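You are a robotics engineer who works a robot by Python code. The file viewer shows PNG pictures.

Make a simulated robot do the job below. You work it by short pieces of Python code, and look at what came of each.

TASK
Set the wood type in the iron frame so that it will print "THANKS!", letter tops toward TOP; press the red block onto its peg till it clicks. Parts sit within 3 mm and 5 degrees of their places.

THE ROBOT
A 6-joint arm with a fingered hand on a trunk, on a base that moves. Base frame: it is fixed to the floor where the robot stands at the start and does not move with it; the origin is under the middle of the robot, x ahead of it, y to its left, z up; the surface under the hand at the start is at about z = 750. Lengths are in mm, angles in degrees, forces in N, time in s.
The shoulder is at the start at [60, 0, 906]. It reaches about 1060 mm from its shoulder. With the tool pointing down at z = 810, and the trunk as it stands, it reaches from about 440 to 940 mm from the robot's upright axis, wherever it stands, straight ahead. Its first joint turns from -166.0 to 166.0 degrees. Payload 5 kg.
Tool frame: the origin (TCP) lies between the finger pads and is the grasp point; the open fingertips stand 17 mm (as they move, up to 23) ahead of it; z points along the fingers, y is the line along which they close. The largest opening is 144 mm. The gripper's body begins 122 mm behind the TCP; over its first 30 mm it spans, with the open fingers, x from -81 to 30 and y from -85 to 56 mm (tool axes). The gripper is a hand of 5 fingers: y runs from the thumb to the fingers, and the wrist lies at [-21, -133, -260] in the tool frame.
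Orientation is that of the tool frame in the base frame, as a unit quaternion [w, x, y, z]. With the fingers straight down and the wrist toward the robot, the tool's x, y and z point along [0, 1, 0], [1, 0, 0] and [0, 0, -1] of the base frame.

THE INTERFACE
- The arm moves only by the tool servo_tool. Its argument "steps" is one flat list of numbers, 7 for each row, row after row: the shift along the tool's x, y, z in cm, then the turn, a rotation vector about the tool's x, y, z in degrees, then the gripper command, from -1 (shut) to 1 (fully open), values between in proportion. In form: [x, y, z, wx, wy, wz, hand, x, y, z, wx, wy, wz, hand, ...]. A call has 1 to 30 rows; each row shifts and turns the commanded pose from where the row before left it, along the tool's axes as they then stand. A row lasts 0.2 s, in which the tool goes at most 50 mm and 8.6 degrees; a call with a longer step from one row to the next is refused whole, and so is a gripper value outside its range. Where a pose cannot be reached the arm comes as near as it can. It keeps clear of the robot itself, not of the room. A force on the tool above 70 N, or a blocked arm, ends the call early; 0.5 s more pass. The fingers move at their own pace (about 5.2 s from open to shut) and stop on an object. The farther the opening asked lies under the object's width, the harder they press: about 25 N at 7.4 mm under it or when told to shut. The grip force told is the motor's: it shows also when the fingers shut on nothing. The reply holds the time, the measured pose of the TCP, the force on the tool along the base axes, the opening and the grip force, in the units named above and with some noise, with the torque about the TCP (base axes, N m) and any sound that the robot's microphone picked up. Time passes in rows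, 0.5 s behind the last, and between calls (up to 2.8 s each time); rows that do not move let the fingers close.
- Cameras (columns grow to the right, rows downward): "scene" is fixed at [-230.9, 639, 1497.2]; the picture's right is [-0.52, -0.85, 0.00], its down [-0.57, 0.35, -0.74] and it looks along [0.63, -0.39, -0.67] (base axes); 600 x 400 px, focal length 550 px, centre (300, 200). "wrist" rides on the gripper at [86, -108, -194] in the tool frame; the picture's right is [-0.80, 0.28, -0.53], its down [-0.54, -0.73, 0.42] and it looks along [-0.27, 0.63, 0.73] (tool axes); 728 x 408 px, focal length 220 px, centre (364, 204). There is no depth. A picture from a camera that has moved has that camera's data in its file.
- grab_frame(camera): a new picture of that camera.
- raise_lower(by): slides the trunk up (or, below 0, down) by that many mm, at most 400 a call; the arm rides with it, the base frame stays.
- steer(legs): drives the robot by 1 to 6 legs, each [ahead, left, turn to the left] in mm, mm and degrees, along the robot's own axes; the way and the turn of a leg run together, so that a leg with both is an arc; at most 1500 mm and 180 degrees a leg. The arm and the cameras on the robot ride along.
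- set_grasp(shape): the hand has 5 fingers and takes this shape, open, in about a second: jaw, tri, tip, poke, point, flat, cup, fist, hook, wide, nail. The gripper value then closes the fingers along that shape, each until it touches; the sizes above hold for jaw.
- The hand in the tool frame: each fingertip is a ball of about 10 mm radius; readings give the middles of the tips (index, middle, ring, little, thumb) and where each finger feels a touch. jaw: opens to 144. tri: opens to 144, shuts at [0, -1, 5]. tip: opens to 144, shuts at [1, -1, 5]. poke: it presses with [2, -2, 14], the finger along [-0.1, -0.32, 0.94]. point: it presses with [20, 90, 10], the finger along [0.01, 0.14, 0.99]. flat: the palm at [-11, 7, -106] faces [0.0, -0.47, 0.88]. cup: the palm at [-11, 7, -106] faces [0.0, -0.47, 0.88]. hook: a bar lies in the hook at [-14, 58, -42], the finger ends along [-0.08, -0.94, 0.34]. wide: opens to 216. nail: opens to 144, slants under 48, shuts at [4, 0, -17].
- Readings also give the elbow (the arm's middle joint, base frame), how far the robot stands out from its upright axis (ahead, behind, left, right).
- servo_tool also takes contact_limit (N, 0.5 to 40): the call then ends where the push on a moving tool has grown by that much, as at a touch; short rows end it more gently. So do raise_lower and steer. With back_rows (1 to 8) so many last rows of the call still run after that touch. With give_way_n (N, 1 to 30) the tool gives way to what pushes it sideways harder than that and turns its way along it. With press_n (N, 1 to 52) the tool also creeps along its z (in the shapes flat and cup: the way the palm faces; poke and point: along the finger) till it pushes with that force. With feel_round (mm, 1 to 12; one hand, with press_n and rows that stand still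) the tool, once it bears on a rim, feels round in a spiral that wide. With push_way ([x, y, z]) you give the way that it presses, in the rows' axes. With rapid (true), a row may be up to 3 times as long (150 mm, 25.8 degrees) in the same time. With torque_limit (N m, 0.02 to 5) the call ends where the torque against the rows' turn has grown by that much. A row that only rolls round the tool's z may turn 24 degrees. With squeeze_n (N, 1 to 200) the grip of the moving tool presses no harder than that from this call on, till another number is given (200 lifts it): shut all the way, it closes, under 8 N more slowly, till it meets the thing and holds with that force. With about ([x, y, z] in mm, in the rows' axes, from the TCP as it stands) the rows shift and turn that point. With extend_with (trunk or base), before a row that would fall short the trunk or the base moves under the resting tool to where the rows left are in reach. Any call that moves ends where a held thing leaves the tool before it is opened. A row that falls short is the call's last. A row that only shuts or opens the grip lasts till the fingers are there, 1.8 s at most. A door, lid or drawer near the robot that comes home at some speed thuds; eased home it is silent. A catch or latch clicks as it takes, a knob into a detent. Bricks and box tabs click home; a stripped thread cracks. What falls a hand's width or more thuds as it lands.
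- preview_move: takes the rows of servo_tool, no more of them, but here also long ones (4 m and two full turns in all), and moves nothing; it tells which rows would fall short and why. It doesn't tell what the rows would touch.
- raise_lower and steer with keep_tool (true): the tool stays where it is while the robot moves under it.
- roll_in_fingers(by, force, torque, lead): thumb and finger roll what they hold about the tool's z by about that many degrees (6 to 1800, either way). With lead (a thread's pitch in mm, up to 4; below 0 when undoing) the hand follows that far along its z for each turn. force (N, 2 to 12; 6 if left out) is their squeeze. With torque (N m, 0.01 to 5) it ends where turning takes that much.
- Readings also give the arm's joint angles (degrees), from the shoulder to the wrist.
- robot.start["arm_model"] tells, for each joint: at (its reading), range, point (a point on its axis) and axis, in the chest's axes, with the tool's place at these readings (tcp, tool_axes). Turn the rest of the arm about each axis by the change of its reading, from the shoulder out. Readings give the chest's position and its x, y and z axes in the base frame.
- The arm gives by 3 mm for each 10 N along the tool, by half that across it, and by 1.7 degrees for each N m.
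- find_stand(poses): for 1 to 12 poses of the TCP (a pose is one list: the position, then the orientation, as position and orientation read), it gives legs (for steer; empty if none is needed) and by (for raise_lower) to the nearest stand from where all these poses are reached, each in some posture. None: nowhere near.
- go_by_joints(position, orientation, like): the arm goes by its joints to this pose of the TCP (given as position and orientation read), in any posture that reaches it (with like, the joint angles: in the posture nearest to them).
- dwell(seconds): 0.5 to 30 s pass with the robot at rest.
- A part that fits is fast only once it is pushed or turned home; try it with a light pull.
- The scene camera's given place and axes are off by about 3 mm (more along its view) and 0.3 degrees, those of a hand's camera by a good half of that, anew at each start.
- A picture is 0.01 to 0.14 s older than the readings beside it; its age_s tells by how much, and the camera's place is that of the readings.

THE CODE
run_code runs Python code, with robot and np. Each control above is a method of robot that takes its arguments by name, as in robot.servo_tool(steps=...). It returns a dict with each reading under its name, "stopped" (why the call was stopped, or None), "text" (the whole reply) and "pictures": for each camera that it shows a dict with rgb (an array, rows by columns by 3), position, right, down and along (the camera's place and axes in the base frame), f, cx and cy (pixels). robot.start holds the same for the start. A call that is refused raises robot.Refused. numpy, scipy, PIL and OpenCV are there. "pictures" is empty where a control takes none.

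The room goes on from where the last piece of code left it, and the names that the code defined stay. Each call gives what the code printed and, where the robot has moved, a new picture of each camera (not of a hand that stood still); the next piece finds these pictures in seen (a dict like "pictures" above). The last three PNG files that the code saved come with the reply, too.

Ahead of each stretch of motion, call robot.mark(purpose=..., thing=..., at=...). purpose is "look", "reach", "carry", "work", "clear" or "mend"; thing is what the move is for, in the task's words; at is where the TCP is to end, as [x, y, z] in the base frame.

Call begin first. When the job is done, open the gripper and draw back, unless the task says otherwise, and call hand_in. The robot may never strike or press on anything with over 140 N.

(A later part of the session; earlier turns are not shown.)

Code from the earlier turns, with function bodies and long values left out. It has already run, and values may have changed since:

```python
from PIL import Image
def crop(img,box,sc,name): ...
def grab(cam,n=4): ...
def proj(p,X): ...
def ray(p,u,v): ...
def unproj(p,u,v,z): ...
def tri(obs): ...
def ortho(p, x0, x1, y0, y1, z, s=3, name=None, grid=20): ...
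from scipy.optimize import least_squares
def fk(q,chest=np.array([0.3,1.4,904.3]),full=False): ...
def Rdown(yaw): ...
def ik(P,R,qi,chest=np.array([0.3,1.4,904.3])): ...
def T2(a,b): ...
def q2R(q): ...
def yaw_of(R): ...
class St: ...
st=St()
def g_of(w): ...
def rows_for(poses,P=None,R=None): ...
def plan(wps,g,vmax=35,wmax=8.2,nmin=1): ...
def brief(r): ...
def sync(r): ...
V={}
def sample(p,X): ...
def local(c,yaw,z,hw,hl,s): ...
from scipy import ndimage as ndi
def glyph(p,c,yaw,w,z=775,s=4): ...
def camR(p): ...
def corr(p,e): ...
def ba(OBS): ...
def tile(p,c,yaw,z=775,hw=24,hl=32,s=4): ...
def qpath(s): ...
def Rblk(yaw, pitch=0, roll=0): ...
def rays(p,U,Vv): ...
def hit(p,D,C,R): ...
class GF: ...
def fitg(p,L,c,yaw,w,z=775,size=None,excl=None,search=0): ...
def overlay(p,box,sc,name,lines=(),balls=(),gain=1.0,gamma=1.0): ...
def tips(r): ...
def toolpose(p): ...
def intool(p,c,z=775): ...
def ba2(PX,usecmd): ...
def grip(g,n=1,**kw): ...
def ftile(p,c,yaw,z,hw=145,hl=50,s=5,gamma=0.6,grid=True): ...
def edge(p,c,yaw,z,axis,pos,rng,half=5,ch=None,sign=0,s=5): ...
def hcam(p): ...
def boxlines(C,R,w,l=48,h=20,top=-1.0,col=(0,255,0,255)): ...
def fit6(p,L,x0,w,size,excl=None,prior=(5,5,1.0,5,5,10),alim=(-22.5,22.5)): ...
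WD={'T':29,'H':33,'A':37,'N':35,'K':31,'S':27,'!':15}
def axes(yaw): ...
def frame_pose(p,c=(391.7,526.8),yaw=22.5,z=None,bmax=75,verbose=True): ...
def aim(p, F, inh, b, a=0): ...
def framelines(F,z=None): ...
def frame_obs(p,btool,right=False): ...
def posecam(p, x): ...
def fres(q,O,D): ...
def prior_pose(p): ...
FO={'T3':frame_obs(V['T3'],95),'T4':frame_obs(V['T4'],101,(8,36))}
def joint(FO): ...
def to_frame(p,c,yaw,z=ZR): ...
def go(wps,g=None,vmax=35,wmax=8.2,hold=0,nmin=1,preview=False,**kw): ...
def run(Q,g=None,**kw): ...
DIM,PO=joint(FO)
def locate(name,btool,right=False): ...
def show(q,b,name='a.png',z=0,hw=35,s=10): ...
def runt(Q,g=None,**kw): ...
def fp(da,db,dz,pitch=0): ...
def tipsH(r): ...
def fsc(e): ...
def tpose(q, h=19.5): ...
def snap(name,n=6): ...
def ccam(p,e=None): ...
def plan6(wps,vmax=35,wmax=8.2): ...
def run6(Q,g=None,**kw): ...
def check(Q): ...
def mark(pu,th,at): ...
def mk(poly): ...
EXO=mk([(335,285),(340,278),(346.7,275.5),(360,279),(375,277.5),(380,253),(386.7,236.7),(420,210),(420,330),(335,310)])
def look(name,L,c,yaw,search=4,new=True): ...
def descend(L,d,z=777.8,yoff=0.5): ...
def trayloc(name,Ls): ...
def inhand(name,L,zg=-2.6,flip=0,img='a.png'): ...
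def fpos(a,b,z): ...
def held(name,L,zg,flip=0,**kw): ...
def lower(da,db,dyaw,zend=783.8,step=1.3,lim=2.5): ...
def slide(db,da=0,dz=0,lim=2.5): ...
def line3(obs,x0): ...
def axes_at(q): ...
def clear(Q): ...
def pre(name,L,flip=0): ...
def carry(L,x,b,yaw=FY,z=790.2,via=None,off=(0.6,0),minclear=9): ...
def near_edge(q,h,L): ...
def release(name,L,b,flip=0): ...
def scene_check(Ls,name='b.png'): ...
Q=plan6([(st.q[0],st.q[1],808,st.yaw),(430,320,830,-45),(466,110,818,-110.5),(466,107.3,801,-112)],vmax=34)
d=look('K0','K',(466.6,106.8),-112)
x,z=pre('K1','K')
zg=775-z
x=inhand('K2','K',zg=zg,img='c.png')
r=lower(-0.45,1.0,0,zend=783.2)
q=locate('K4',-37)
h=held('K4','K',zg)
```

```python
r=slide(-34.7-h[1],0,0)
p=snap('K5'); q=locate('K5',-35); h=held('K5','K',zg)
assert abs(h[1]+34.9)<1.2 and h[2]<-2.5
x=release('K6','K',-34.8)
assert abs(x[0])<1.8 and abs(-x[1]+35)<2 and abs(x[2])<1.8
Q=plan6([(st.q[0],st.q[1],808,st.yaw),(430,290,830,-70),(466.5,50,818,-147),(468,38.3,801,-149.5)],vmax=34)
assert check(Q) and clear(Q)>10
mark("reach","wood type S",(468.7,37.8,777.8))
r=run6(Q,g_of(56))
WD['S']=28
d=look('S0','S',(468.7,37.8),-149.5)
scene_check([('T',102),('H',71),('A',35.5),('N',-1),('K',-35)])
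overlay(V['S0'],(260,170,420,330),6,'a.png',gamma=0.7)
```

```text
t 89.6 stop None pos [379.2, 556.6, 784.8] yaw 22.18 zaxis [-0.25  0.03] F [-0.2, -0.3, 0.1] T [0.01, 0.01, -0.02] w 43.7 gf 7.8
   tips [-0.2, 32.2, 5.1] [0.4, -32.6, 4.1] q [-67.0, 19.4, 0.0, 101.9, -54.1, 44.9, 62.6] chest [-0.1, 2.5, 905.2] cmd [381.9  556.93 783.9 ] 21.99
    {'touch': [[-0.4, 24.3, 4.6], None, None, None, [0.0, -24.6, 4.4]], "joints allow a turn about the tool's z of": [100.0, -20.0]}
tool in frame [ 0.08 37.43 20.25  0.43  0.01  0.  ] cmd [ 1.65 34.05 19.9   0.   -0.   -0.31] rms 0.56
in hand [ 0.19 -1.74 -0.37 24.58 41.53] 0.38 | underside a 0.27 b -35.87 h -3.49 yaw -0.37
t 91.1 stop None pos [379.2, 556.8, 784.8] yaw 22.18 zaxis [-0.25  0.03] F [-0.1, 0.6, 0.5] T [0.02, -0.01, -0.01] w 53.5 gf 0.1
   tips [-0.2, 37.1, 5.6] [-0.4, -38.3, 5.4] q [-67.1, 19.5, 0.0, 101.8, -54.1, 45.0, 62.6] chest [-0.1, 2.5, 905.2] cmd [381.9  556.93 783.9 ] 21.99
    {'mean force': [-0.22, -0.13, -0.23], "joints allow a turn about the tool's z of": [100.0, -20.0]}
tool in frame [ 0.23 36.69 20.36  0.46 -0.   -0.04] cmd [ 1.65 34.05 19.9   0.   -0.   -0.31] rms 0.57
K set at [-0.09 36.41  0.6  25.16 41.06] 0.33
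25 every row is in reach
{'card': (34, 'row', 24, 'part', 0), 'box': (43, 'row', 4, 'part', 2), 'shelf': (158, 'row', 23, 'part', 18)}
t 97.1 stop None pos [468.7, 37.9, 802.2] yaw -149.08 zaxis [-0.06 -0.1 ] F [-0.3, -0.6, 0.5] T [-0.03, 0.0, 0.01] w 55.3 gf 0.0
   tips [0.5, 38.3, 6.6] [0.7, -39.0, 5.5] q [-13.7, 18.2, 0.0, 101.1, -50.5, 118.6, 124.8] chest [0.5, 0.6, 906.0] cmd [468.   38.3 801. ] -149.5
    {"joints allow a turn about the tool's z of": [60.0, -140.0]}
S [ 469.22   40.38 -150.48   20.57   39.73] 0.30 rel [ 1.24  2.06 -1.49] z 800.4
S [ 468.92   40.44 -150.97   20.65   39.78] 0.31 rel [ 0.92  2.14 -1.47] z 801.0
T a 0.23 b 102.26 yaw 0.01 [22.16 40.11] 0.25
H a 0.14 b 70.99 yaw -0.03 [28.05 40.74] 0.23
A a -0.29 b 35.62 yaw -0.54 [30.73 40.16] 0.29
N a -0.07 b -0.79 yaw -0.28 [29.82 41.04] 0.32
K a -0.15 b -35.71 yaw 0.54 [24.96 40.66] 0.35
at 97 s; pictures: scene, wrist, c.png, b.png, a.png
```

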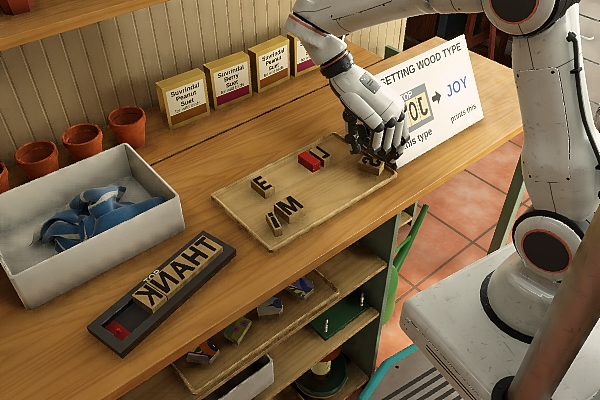

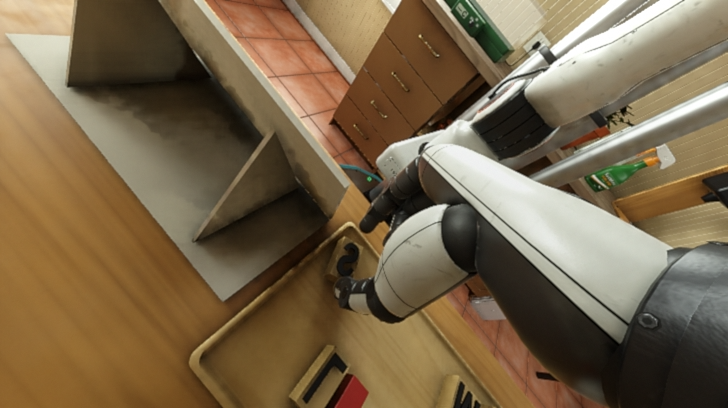

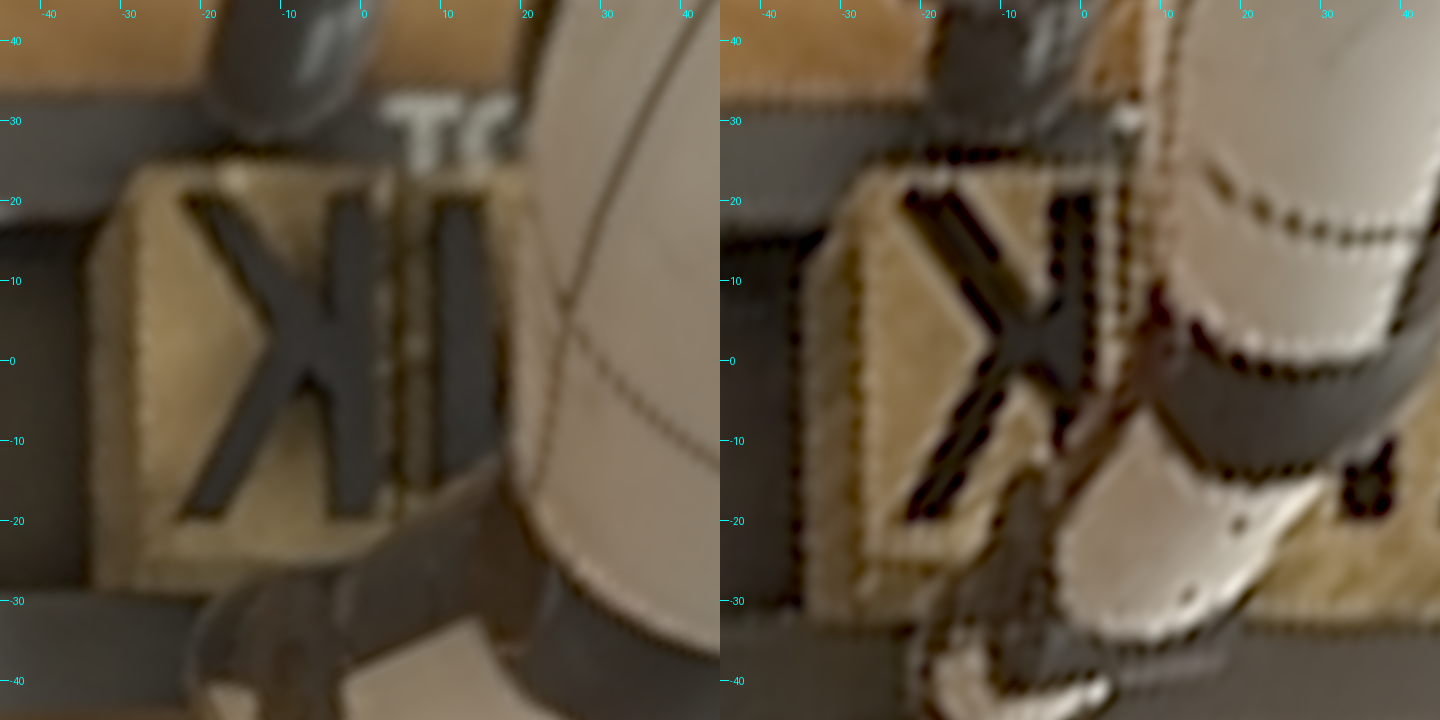

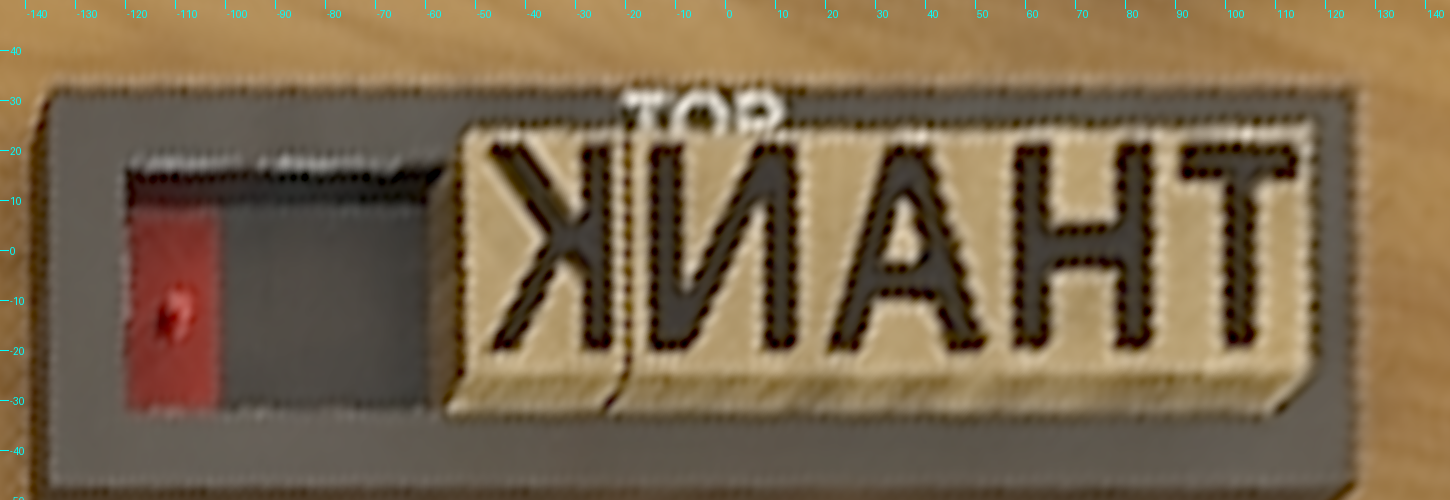

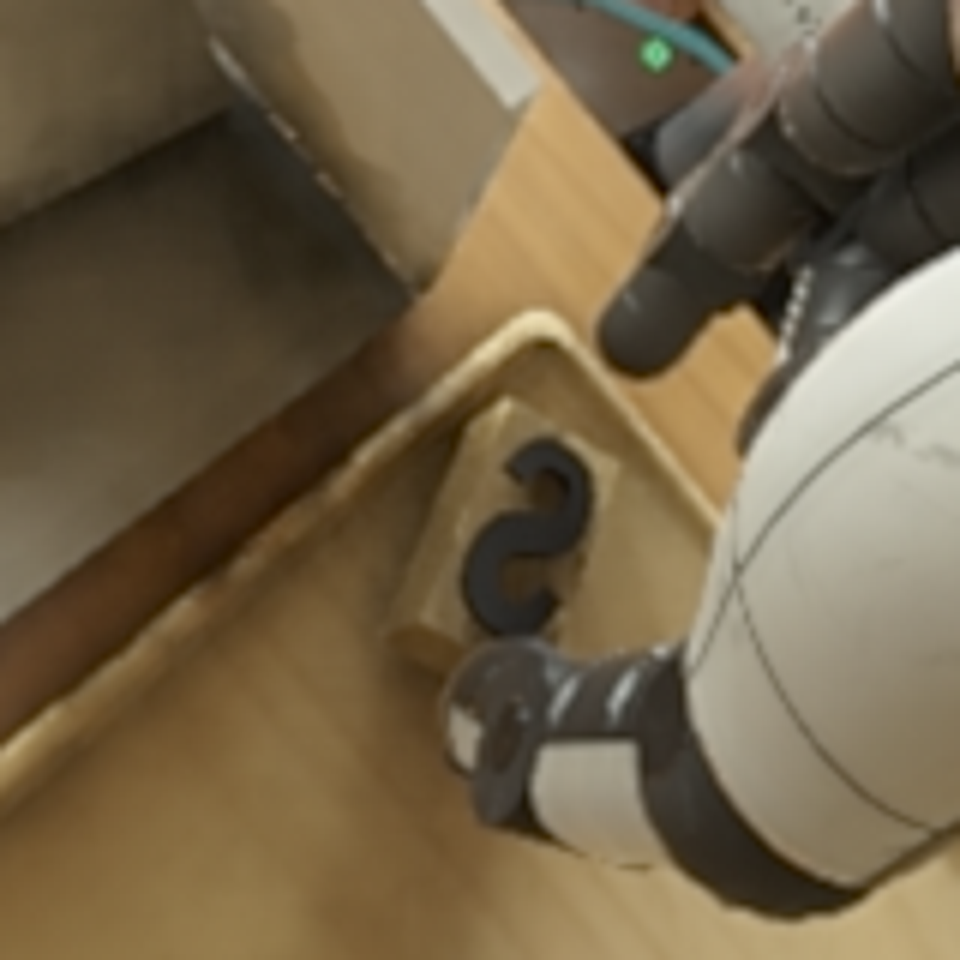

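```python
d[2]=-0.7
r=descend('S',d+[-0.4,-0.5,0],yoff=0.3)
x,z=pre('S1','S')
assert abs(x[1]+0.3)<2 and abs(x[0])<3.5 and abs(z-777.7)<1.0
zg=775-z
r=grip(-1,squeeze_n=8); x=inhand('S2','S',zg=zg,img='c.png')
assert 41<r['width']<49 and r['touch'][0] and r['touch'][4]
hc=hcam(V['S2']); near_edge(hc,np.array([x[0],-x[1],zg-21,0]),'S')
x[2]=np.clip(x[2]+0.5,-1,1)
r=carry('S',x,-68.0,off=(1.9,1.6),z=790.0,via=[(462,75,824,-141),(430,330,832,-62)])
p=snap('S3'); q=locate('S3',-60); h=held('S3','S',zg); ea=near_edge(q,h,'S'); show(q,-75,z=h[2],hw=45,s=8)
```

```text
t 98.2 stop None pos [466.9, 40.8, 778.9] yaw -149.85 zaxis [-0.17 -0.3 ] F [0.4, 0.2, -0.9] T [0.0, 0.0, -0.03] w 55.3 gf 0.0
   tips [0.5, 38.3, 6.6] [0.7, -39.0, 5.5] q [-13.7, 20.1, 0.0, 102.0, -47.9, 114.9, 128.1] chest [0.6, 0.6, 906.0] cmd [469.14  39.7  777.8 ] -150.2
    {"joints allow a turn about the tool's z of": [60.0, -140.0]}
z 778.2 [-1.06  0.47 -0.71 20.84 39.85] 0.27
t 99.5 stop None pos [468.6, 39.6, 779.9] yaw -149.85 zaxis [-0.11 -0.2 ] F [0.6, 0.3, 0.3] T [-0.01, 0.01, -0.03] w 45.9 gf 8.8
   tips [-0.3, 32.2, 4.9] [0.5, -31.7, 4.2] q [-13.7, 20.1, 0.0, 102.0, -47.9, 114.9, 128.0] chest [0.6, 0.6, 906.0] cmd [469.14  39.7  777.8 ] -150.2
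    {'mean force': [-0.02, -0.14, 0.23], 'touch': [[0.0, 24.5, 5.3], None, None, None, [-0.3, -22.7, 4.1]], "joints allow a turn about the tool's z of": [60.0, -140.0]}
in hand [ 1.46 -0.1   0.16 21.11 39.92] 0.32
near edge -> a 2.69 ; left edge -13.40 yaw 1.41
29 every row is in reach
{'card': (30, 'row', 0, 'part', 1), 'box': (45, 'row', 21, 'part', 2), 'shelf': (157, 'row', 3, 'part', 18)}
t 106.3 stop None pos [366.3, 587.4, 794.0] yaw 21.44 zaxis [0. 0.] F [-0.5, -0.1, 0.4] T [0.01, 0.0, 0.02] w 44.8 gf 7.8
   tips [-0.6, 31.9, 5.3] [0.5, -31.7, 4.2] q [-69.7, 22.5, 0.0, 96.3, -54.5, 49.6, 62.0] chest [0.5, 2.0, 906.5] cmd [368.47 586.51 790.  ] 21.34
    {'touch': [[0.0, 24.9, 5.0], None, None, None, [0.6, -23.5, 4.1]], "joints allow a turn about the tool's z of": [90.0, -30.0]}
code22:15: RuntimeWarning: invalid value encountered in scalar divide
  X,A_,B_=local(c+33*u[:2],yaw,z,22,7.3,4); t=sample(p,X)[...,2]; t=np.clip(t-np.percentile(t,20)-15,0,None); tb=(t*B_).sum()/t.sum(); ta=(t*A_).sum()/t.sum()
tool in frame [-1.16 69.57 29.44  0.03 -0.06 -1.05] cmd [ 0.44 66.52 26.   -0.   -0.   -0.96] rms 0.75
in hand [ 1.82 -0.39 -0.3  21.94 39.32] 0.34 | underside a 0.68 b -69.15 h 5.25 yaw -1.35
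near edge -> a -0.11 ; left edge -83.38 yaw 0.27
at 106 s; pictures: scene, wrist, c.png, b.png, a.png
```

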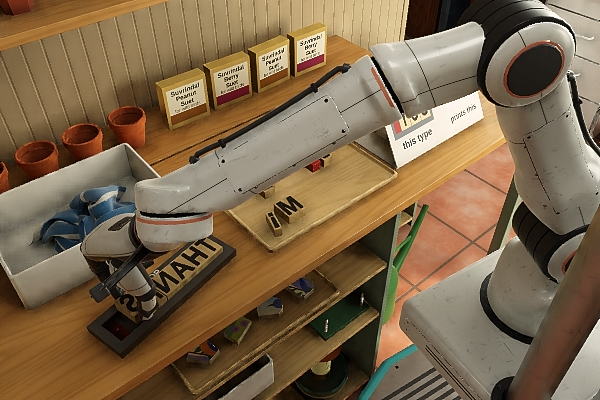

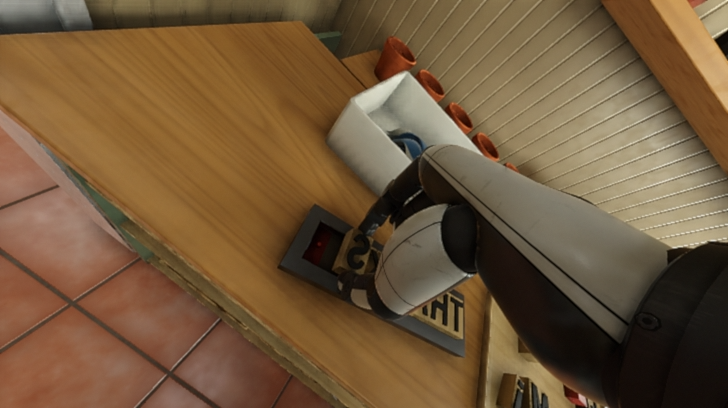

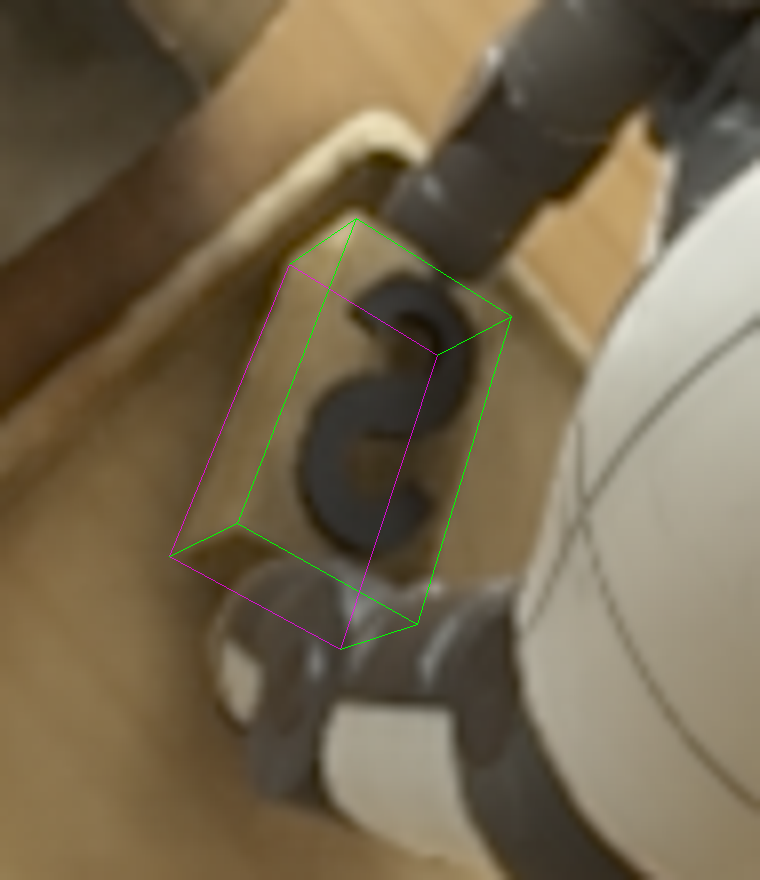

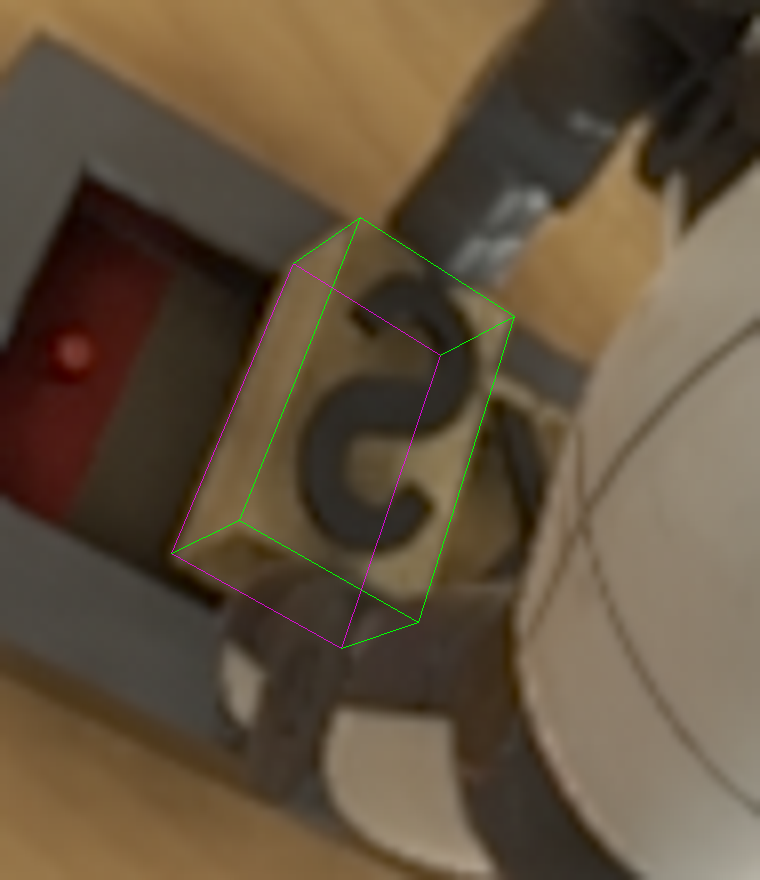

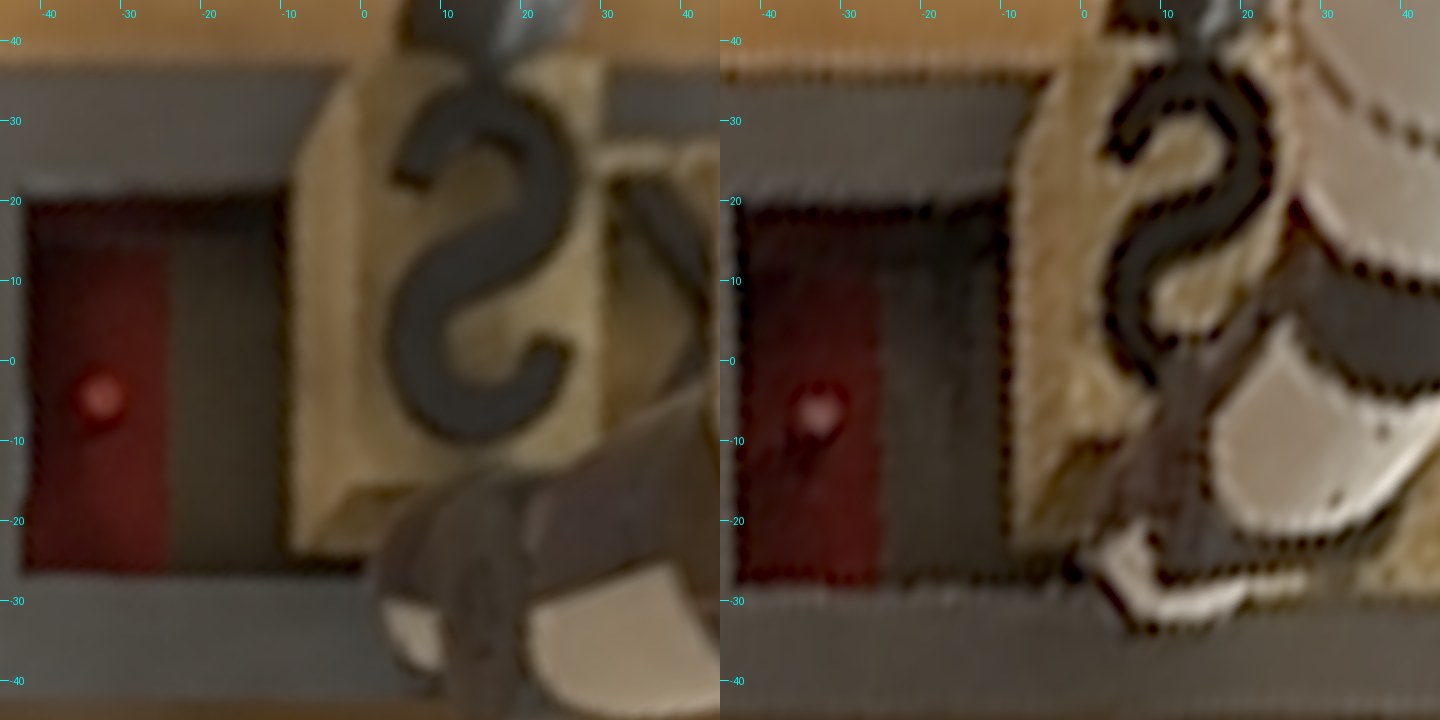

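```python
HAND=ndi.binary_dilation(mk([(330,268),(348,228),(360,222),(385,185),(425,145),(470,150),(728,240),(728,408),(610,408),(560,382),(515,335),(478,276),(440,297),(405,320),(385,322),(345,305)]),iterations=3)
def frame_obs2(q):
    O=[];c=(0,0)
    def add(k,X):
        uv=proj(q,X);u,v=np.round(uv).astype(int)
        if 4<u<724 and 4<v<404 and not HAND[max(v-4,0):v+5,max(u-4,0):u+5].any(): O.append((k,uv))
    for b in range(-127,121,8):
        if not -24<b+4<24: add('t',np.array([edge(q,c,0,0,'a',40.85,(b,b+8),ch=[1,0,-1],sign=1,half=3),-(b+4),0]))
        add('b',np.array([edge(q,c,0,0,'a',-40.85,(b,b+8),ch=[0,0,1],sign=1,half=3),-(b+4),0]))
    for a in range(-35,35,10):
        add('l',np.array([a+5,-edge(q,c,0,0,'b',-132.9,(a,a+10),ch=[1,0,-1] if -q['position'][1]>-133 else [0,0,-1],sign=-1,half=3),0]))
        if -q['position'][1]<133: add('r',np.array([a+5,-edge(q,c,0,0,'b',132.9,(a,a+10),ch=[1,0,-1],sign=1,half=3),0]))
    return O
def locate2(name,y0=None,useleft=True):
    p=V[name];pr=prior_pose(p);y=pr[0].copy() if y0 is None else y0;pr=0.7*pr[0]+0.3*pr[1]
    for it in range(3):
        O=[o for o in frame_obs2(posecam(p,y)) if useleft or o[0]!='l']
        s=least_squares(lambda y:np.r_[fres(posecam(p,y),O,DIM),(y-pr)/[3,3,1.2,.25,.25,.5]],y,loss='soft_l1');y=s.x
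    PO[name]=y;FO[name]=O;rs=fres(posecam(p,y),O,DIM)
    print('tool in frame',y,'read',prior_pose(p)[0],{k:(sum(o[0]==k for o in O),round(float(np.median([r_ for o,r_ in zip(O,rs) if o[0]==k])*0.12),2),round(float(np.std([r_ for o,r_ in zip(O,rs) if o[0]==k])*0.12),2)) for k in sorted({o[0] for o in O})}); return posecam(p,y)
for nm in ['N3','K3','K6','S3']:
    print(nm,PO[nm]); locate2(nm,useleft=False); q=locate2(nm)
h=held('S3','S',zg); ea=near_edge(q,h,'S')
Image.fromarray(np.vstack([ftile(q,(0,0),0,0),ftile(q,(0,0),0,-10,gamma=0.45)])).save('a.png')
```

```text
N3 [-0.84  7.35 25.09  0.11  0.    0.21]
tool in frame [-0.76  6.5  24.84  0.1  -0.11  0.21] read [-0.84  5.03 24.2  -0.04  0.14  0.01] {'b': (18, 0.0, 0.27), 'r': (3, -0.01, 0.08), 't': (12, -0.01, 0.07)}
tool in frame [-0.89  7.39 25.37  0.01  0.08  0.19] read [-0.84  5.03 24.2  -0.04  0.14  0.01] {'b': (18, -0.0, 0.29), 'l': (7, 0.0, 0.05), 'r': (3, -0.02, 0.1), 't': (12, -0.0, 0.08)}
K3 [ 0.73 40.21 27.08  0.45  0.04  0.03]
tool in frame [ 0.73 39.44 27.41  0.5   0.26  0.07] read [ 0.73 37.93 26.97  0.11  0.19 -0.23] {'b': (18, 0.01, 0.07), 'r': (6, -0.01, 0.15), 't': (8, -0.01, 0.06)}
tool in frame [ 0.66 40.22 27.68  0.38  0.33  0.03] read [ 0.73 37.93 26.97  0.11  0.19 -0.23] {'b': (18, -0.01, 0.07), 'l': (7, 0.01, 0.08), 'r': (6, -0.01, 0.14), 't': (8, -0.01, 0.06)}
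K6 [ 0.23 36.69 20.36  0.46 -0.   -0.04]
tool in frame [ 0.28 35.78 20.36  0.48  0.04 -0.02] read [-0.38 33.63 19.26  0.18  0.14 -0.19] {'b': (18, 0.0, 0.36), 'r': (6, -0.03, 0.26), 't': (9, -0.0, 0.07)}
tool in frame [ 0.2  36.73 20.66  0.33  0.12 -0.07] read [-0.38 33.63 19.26  0.18  0.14 -0.19] {'b': (18, -0.0, 0.4), 'l': (7, 0.02, 0.08), 'r': (6, -0.03, 0.26), 't': (8, -0.01, 0.08)}
S3 [-1.16 69.57 29.44  0.03 -0.06 -1.05]
tool in frame [-0.85 69.74 29.14  0.29 -0.12 -0.66] read [-1.19 67.73 27.95  0.03  0.11 -0.88] {'b': (17, -0.0, 0.07), 'r': (7, -0.05, 0.42), 't': (4, -0.02, 0.05)}
tool in frame [-0.88 70.21 29.3   0.25 -0.05 -0.67] read [-1.19 67.73 27.95  0.03  0.11 -0.88] {'b': (17, 0.0, 0.07), 'l': (7, -0.0, 0.5), 'r': (7, -0.06, 0.42), 't': (4, -0.01, 0.05)}
in hand [ 1.82 -0.39 -0.3  21.94 39.32] 0.34 | underside a 0.96 b -69.90 h 5.10 yaw -0.97
near edge -> a 0.14 ; left edge -84.10 yaw 0.64
at 106 s; pictures: b.png, a.png
```

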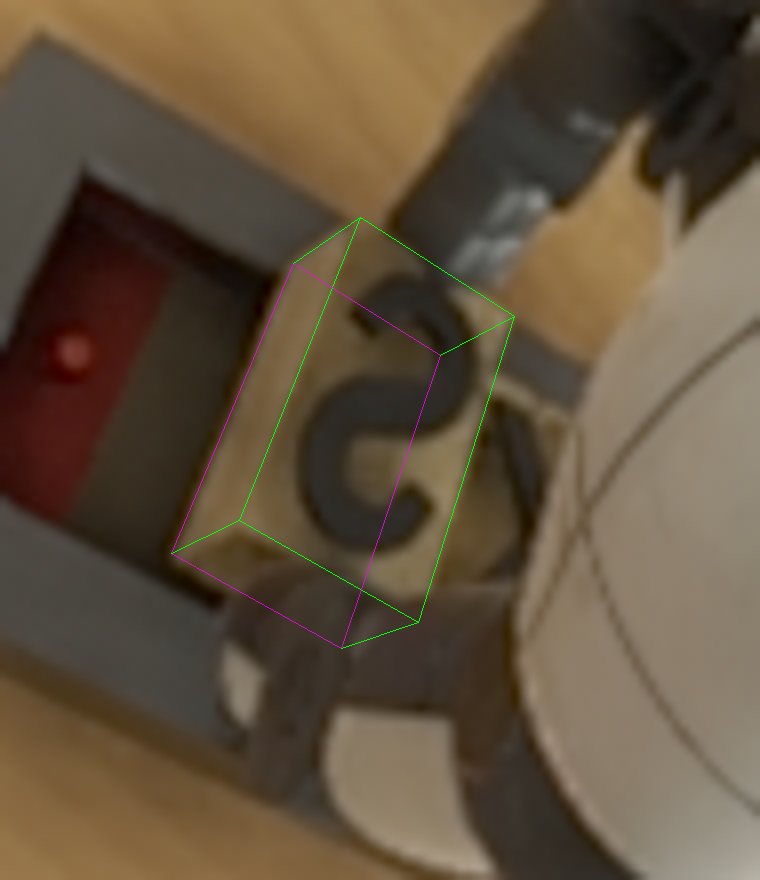

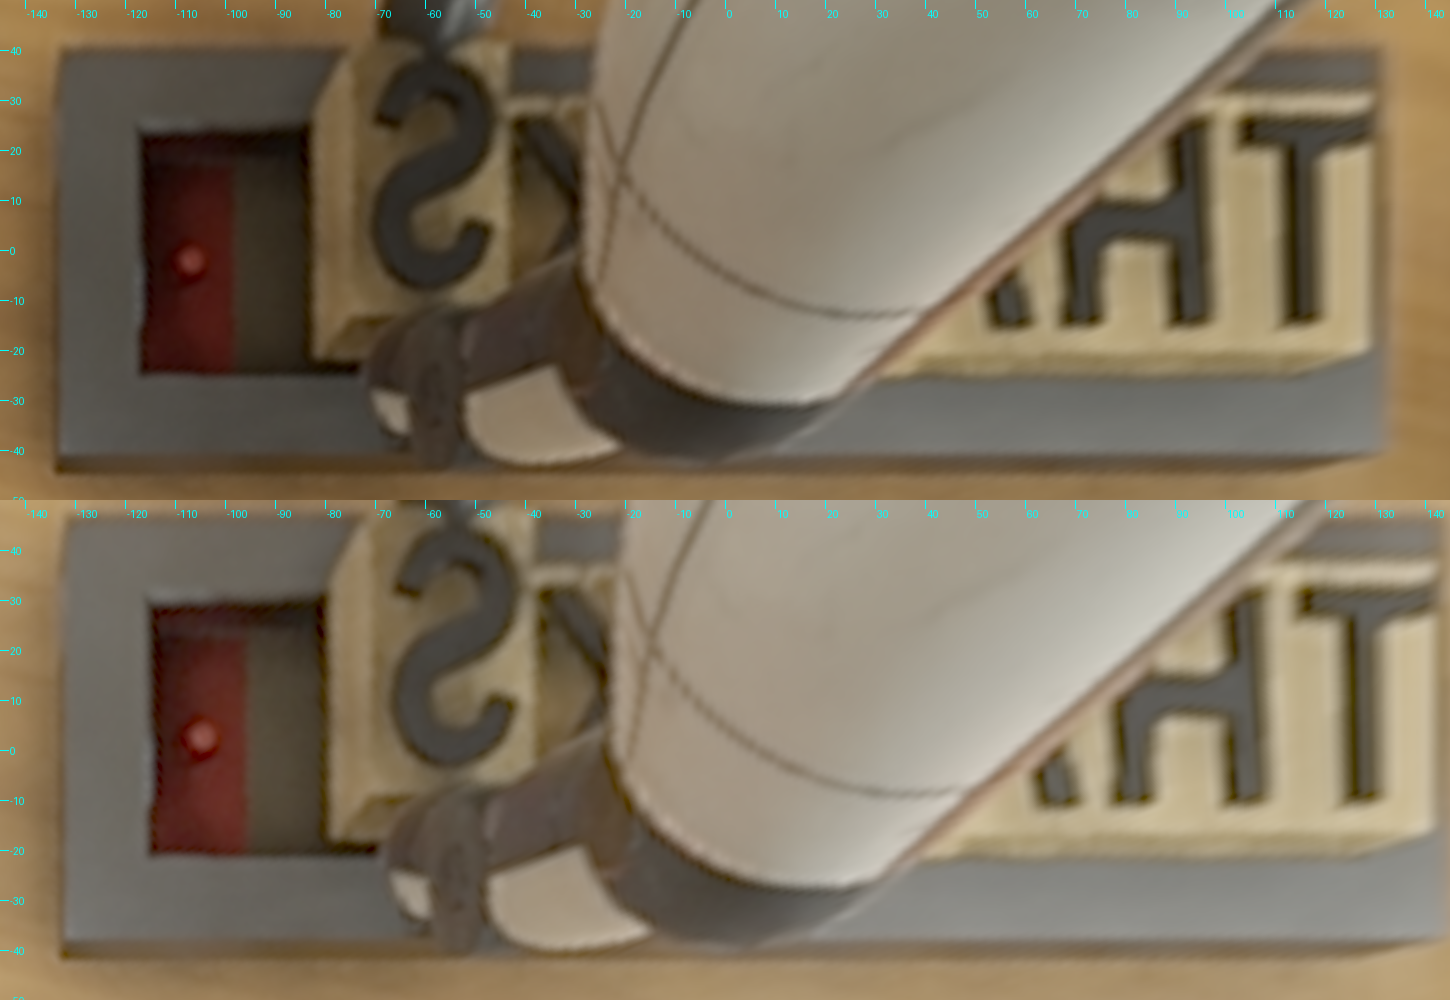

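```python
r=lower(0.15,1.2,0.1,zend=782.3)
p=snap('S4'); q=locate2('S4'); h=held('S4','S',zg); show(q,-75,z=0,hw=45,s=8)
assert h[2]<-1.5
r=slide(-64.2-h[1],0,min(0,20.3-PO['S4'][2]))
p=snap('S5'); q=locate2('S5'); h=held('S5','S',zg); show(q,-60,z=0,hw=45,s=8)
```

```text
t 108.0 stop None pos [367.3, 583.6, 786.4] yaw 21.44 zaxis [0. 0.] F [0.3, 0.4, 0.6] T [0.02, 0.01, -0.03] w 43.1 gf 8.5
   tips [-0.5, 32.3, 4.9] [0.5, -31.7, 4.2] q [-69.7, 22.7, 0.0, 97.1, -54.9, 48.6, 63.2] chest [0.5, 2.0, 906.5] cmd [369.06 585.46 782.3 ] 21.44
    {'touch': [[0.5, 25.4, 4.7], None, None, None, [0.6, -23.0, 4.2]], "joints allow a turn about the tool's z of": [90.0, -30.0]}
tool in frame [-0.95 68.1  21.38  0.14 -0.15 -0.78] read [-0.92 65.67 20.44  0.03  0.01 -0.86] {'b': (17, 0.0, 0.18), 'l': (7, 0.03, 0.25), 'r': (7, -0.0, 0.34), 't': (5, -0.01, 0.07)}
in hand [ 1.41 -0.24  0.34 21.85 39.7 ] 0.33 | underside a 0.52 b -67.90 h -2.81 yaw -0.44
t 108.9 stop None pos [368.8, 583.2, 783.7] yaw 21.44 zaxis [0. 0.] F [1.0, 0.7, -0.1] T [0.04, 0.01, -0.01] w 43.0 gf 7.4
   tips [-0.5, 32.3, 4.9] [0.5, -31.7, 4.2] q [-69.4, 22.5, 0.0, 97.6, -55.0, 48.1, 63.4] chest [0.5, 2.0, 906.5] cmd [370.47 582.03 781.22] 21.44
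    {'touch': [[0.0, 25.1, 6.5], None, None, None, [0.2, -23.1, 4.4]], "joints allow a turn about the tool's z of": [90.0, -30.0]}
tool in frame [-0.56 65.13 20.27  0.27  0.01 -0.66] read [-1.29 61.64 18.36  0.05  0.09 -0.91] {'b': (17, 0.01, 0.13), 'l': (7, -0.01, 0.87), 'r': (7, -0.04, 0.47), 't': (5, -0.02, 0.08)}
in hand [ 1.37 -0.2   0.48 21.73 39.78] 0.35 | underside a 0.81 b -65.03 h -3.93 yaw -0.18
at 109 s; pictures: scene, wrist, b.png, a.png
```

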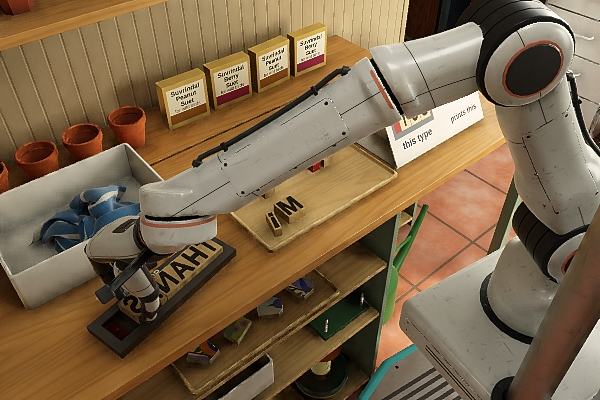

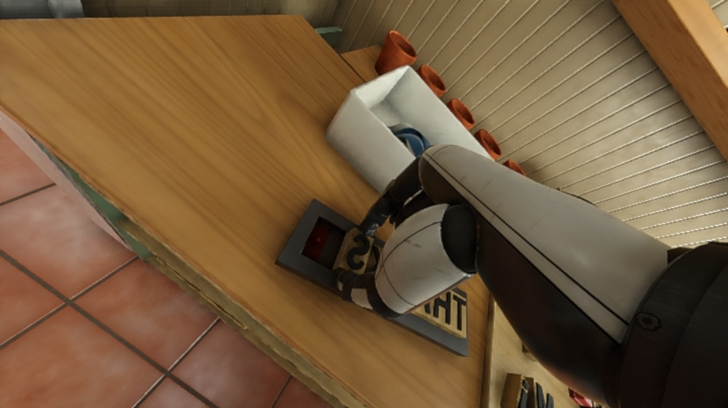

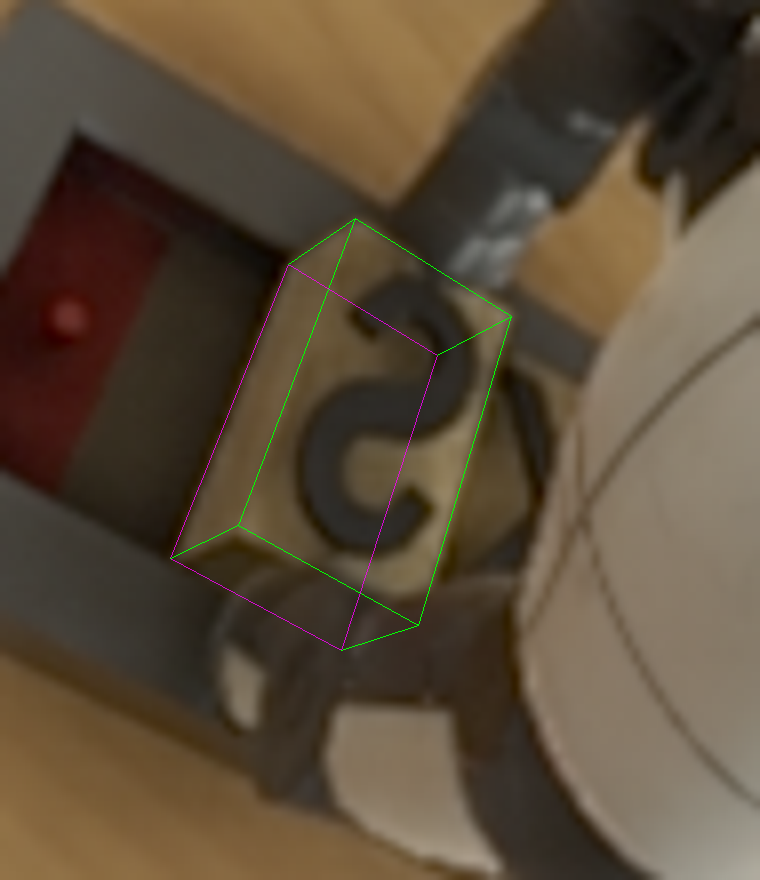

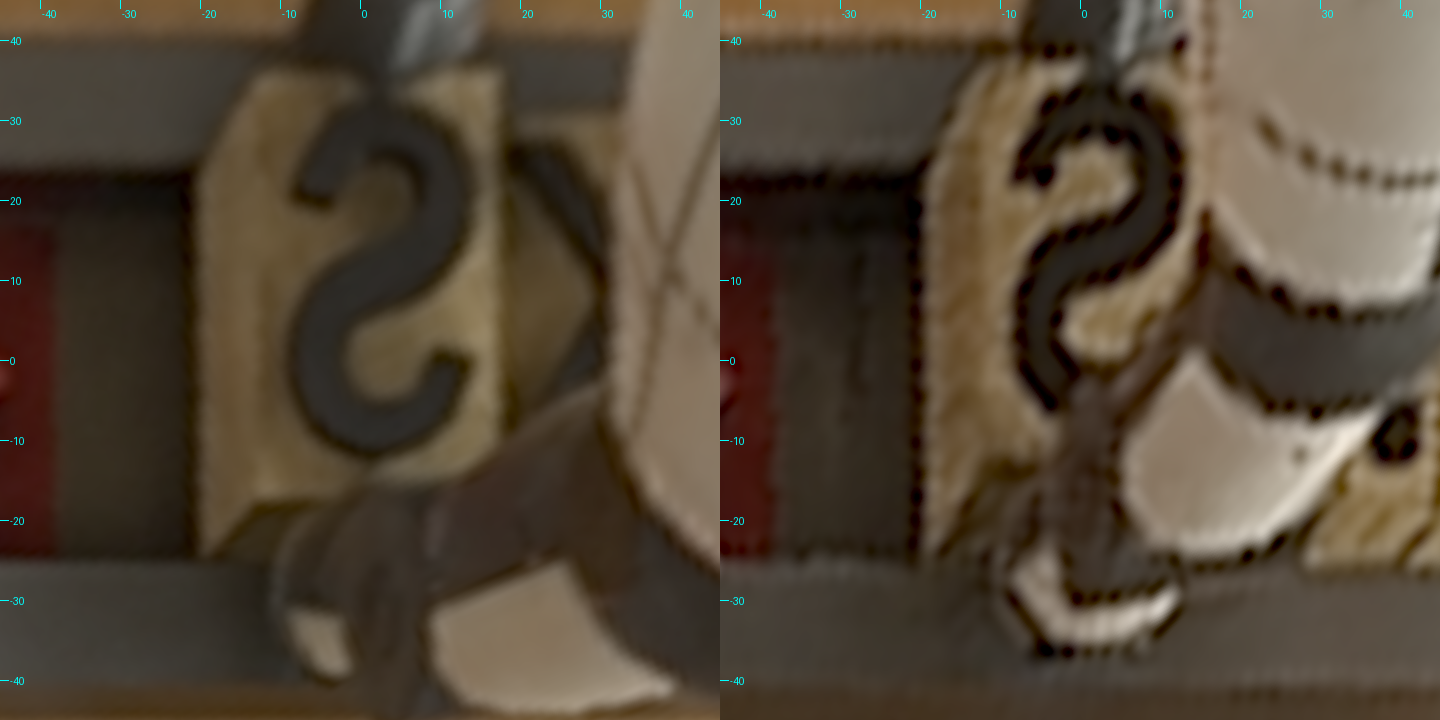

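```python
def release(name,L,b,flip=0):
    mark("clear","wood type "+L,st.P); r=grip(g_of(54))
    p=snap(name); q=locate2(name); x,e=fitg(q,L,(0,-b),flip,WD[L]-1,z=11,search=2,excl=EXO); print(L,'set at',x,'%.2f'%e); show(q,b+10,name='c.png',z=10,hw=45,s=8); return x
x=release('S6','S',-65)
seed=np.array([-30,24,0,96,-20,110,170.])
for dz in [-150,-100,-50,0,50,100,150]:
    print('trunk',dz,[ik(np.array([422.8,301.3,z]),Rdown(-188.6),seed,np.array([0.3,1.4,905.5+dz]))[0] for z in (778,810)])
for roll in [-10,-5,5,10]:
    print('roll',roll,[ik(*tpose([422.8,301.3,z,-188.6,0,roll]),seed)[0] for z in (778,810)])
print('frame flipped',[ik(fpos(0,-86,z),Rdown(-157.7),np.array([-50,60,0,40,-20,130,170.])) for z in (783,810)])
```

```text
t 110.4 stop None pos [368.9, 583.1, 783.8] yaw 21.44 zaxis [0. 0.] F [0.4, -0.1, 0.8] T [0.01, 0.03, -0.01] w 53.1 gf 0.1
   tips [-0.2, 36.3, 6.4] [0.3, -37.9, 4.7] q [-69.4, 22.5, 0.0, 97.6, -55.0, 48.1, 63.4] chest [0.5, 2.0, 906.5] cmd [370.47 582.03 781.22] 21.44
    {'mean force': [0.05, 0.12, -0.26], "joints allow a turn about the tool's z of": [90.0, -30.0]}
tool in frame [-0.44 64.77 19.94  0.26  0.07 -0.69] read [-1.17 61.58 18.49  0.04  0.08 -0.92] {'b': (17, 0.01, 0.26), 'l': (7, 0.02, 0.91), 'r': (7, -0.03, 0.46), 't': (5, -0.01, 0.09)}
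S set at [ 0.34 64.6   0.29 21.23 39.36] 0.33
trunk -150 [array([-31.19,  22.41,   0.  ,  77.22, -29.81, 139.82, 168.  ]), array([-31.19,  22.21,   0.  ,  73.05, -35.71, 148.28, 163.35])]
trunk -100 [array([-31.19,  23.53,   0.  ,  82.64, -23.13, 129.05, 172.71]), array([-31.19,  22.7 ,   0.  ,  79.32, -27.15, 135.69, 169.95])]
trunk -50 [array([-31.19,  25.54,   0.  ,  86.87, -18.  , 119.89, 175.78]), array([-31.19,  24.15,   0.  ,  84.29, -21.15, 125.61, 173.95])]
trunk 0 [array([-31.19,  28.36,   0.  ,  90.03, -13.77, 111.74, 177.87]), array([-31.19,  26.46,   0.  ,  88.13, -16.4 , 116.85, 176.62])]
trunk 50 [array([-31.19,  31.92,   0.  ,  92.17, -10.1 , 104.37, 179.3 ]), array([-31.19,  29.56,   0.  ,  90.92, -12.39, 109.  , 178.45])]
trunk 100 [array([-31.19,  36.15,   0.  ,  93.3 ,  -6.85,  97.68, 180.23]), array([-31.19,  33.37,   0.  ,  92.69,  -8.89, 101.88, 179.69])]
trunk 150 [array([-31.18,  40.99,   0.  ,  93.45,  -3.94,  91.66, 180.77]), array([-31.19,  37.83,   0.  ,  93.47,  -5.77,  95.44, 180.47])]
roll -10 [array([-34.65,  33.74,   0.  ,  82.63, -22.82, 120.38, 182.32]), array([-34.65,  31.95,   0.  ,  80.74, -25.9 , 125.87, 180.23])]
roll -5 [array([-32.98,  30.89,   0.  ,  86.37, -18.23, 115.9 , 180.41]), array([-32.98,  29.06,   0.  ,  84.46, -21.06, 121.18, 178.76])]
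roll 5 [array([-29.29,  25.93,   0.  ,  93.42,  -9.65, 108.46, 174.63]), array([-29.29,  23.98,   0.  ,  91.52, -12.16, 113.44, 173.73])]
roll 10 [array([-27.29,  23.85,   0.  ,  96.72,  -5.58, 105.5 , 170.84]), array([-27.29,  21.82,   0.  ,  94.85,  -8.  , 110.35, 170.28])]
frame flipped [(array([-58.05,  72.86,   0.  ,  11.75, -55.39, 170.04, 143.5 ]), np.float64(22.306455701836253)), (array([-57.99,  70.34,   0.  ,  12.6 , -64.79, 179.9 , 134.37]), np.float64(25.781495942944545))]
at 110 s; pictures: scene, wrist, c.png
```

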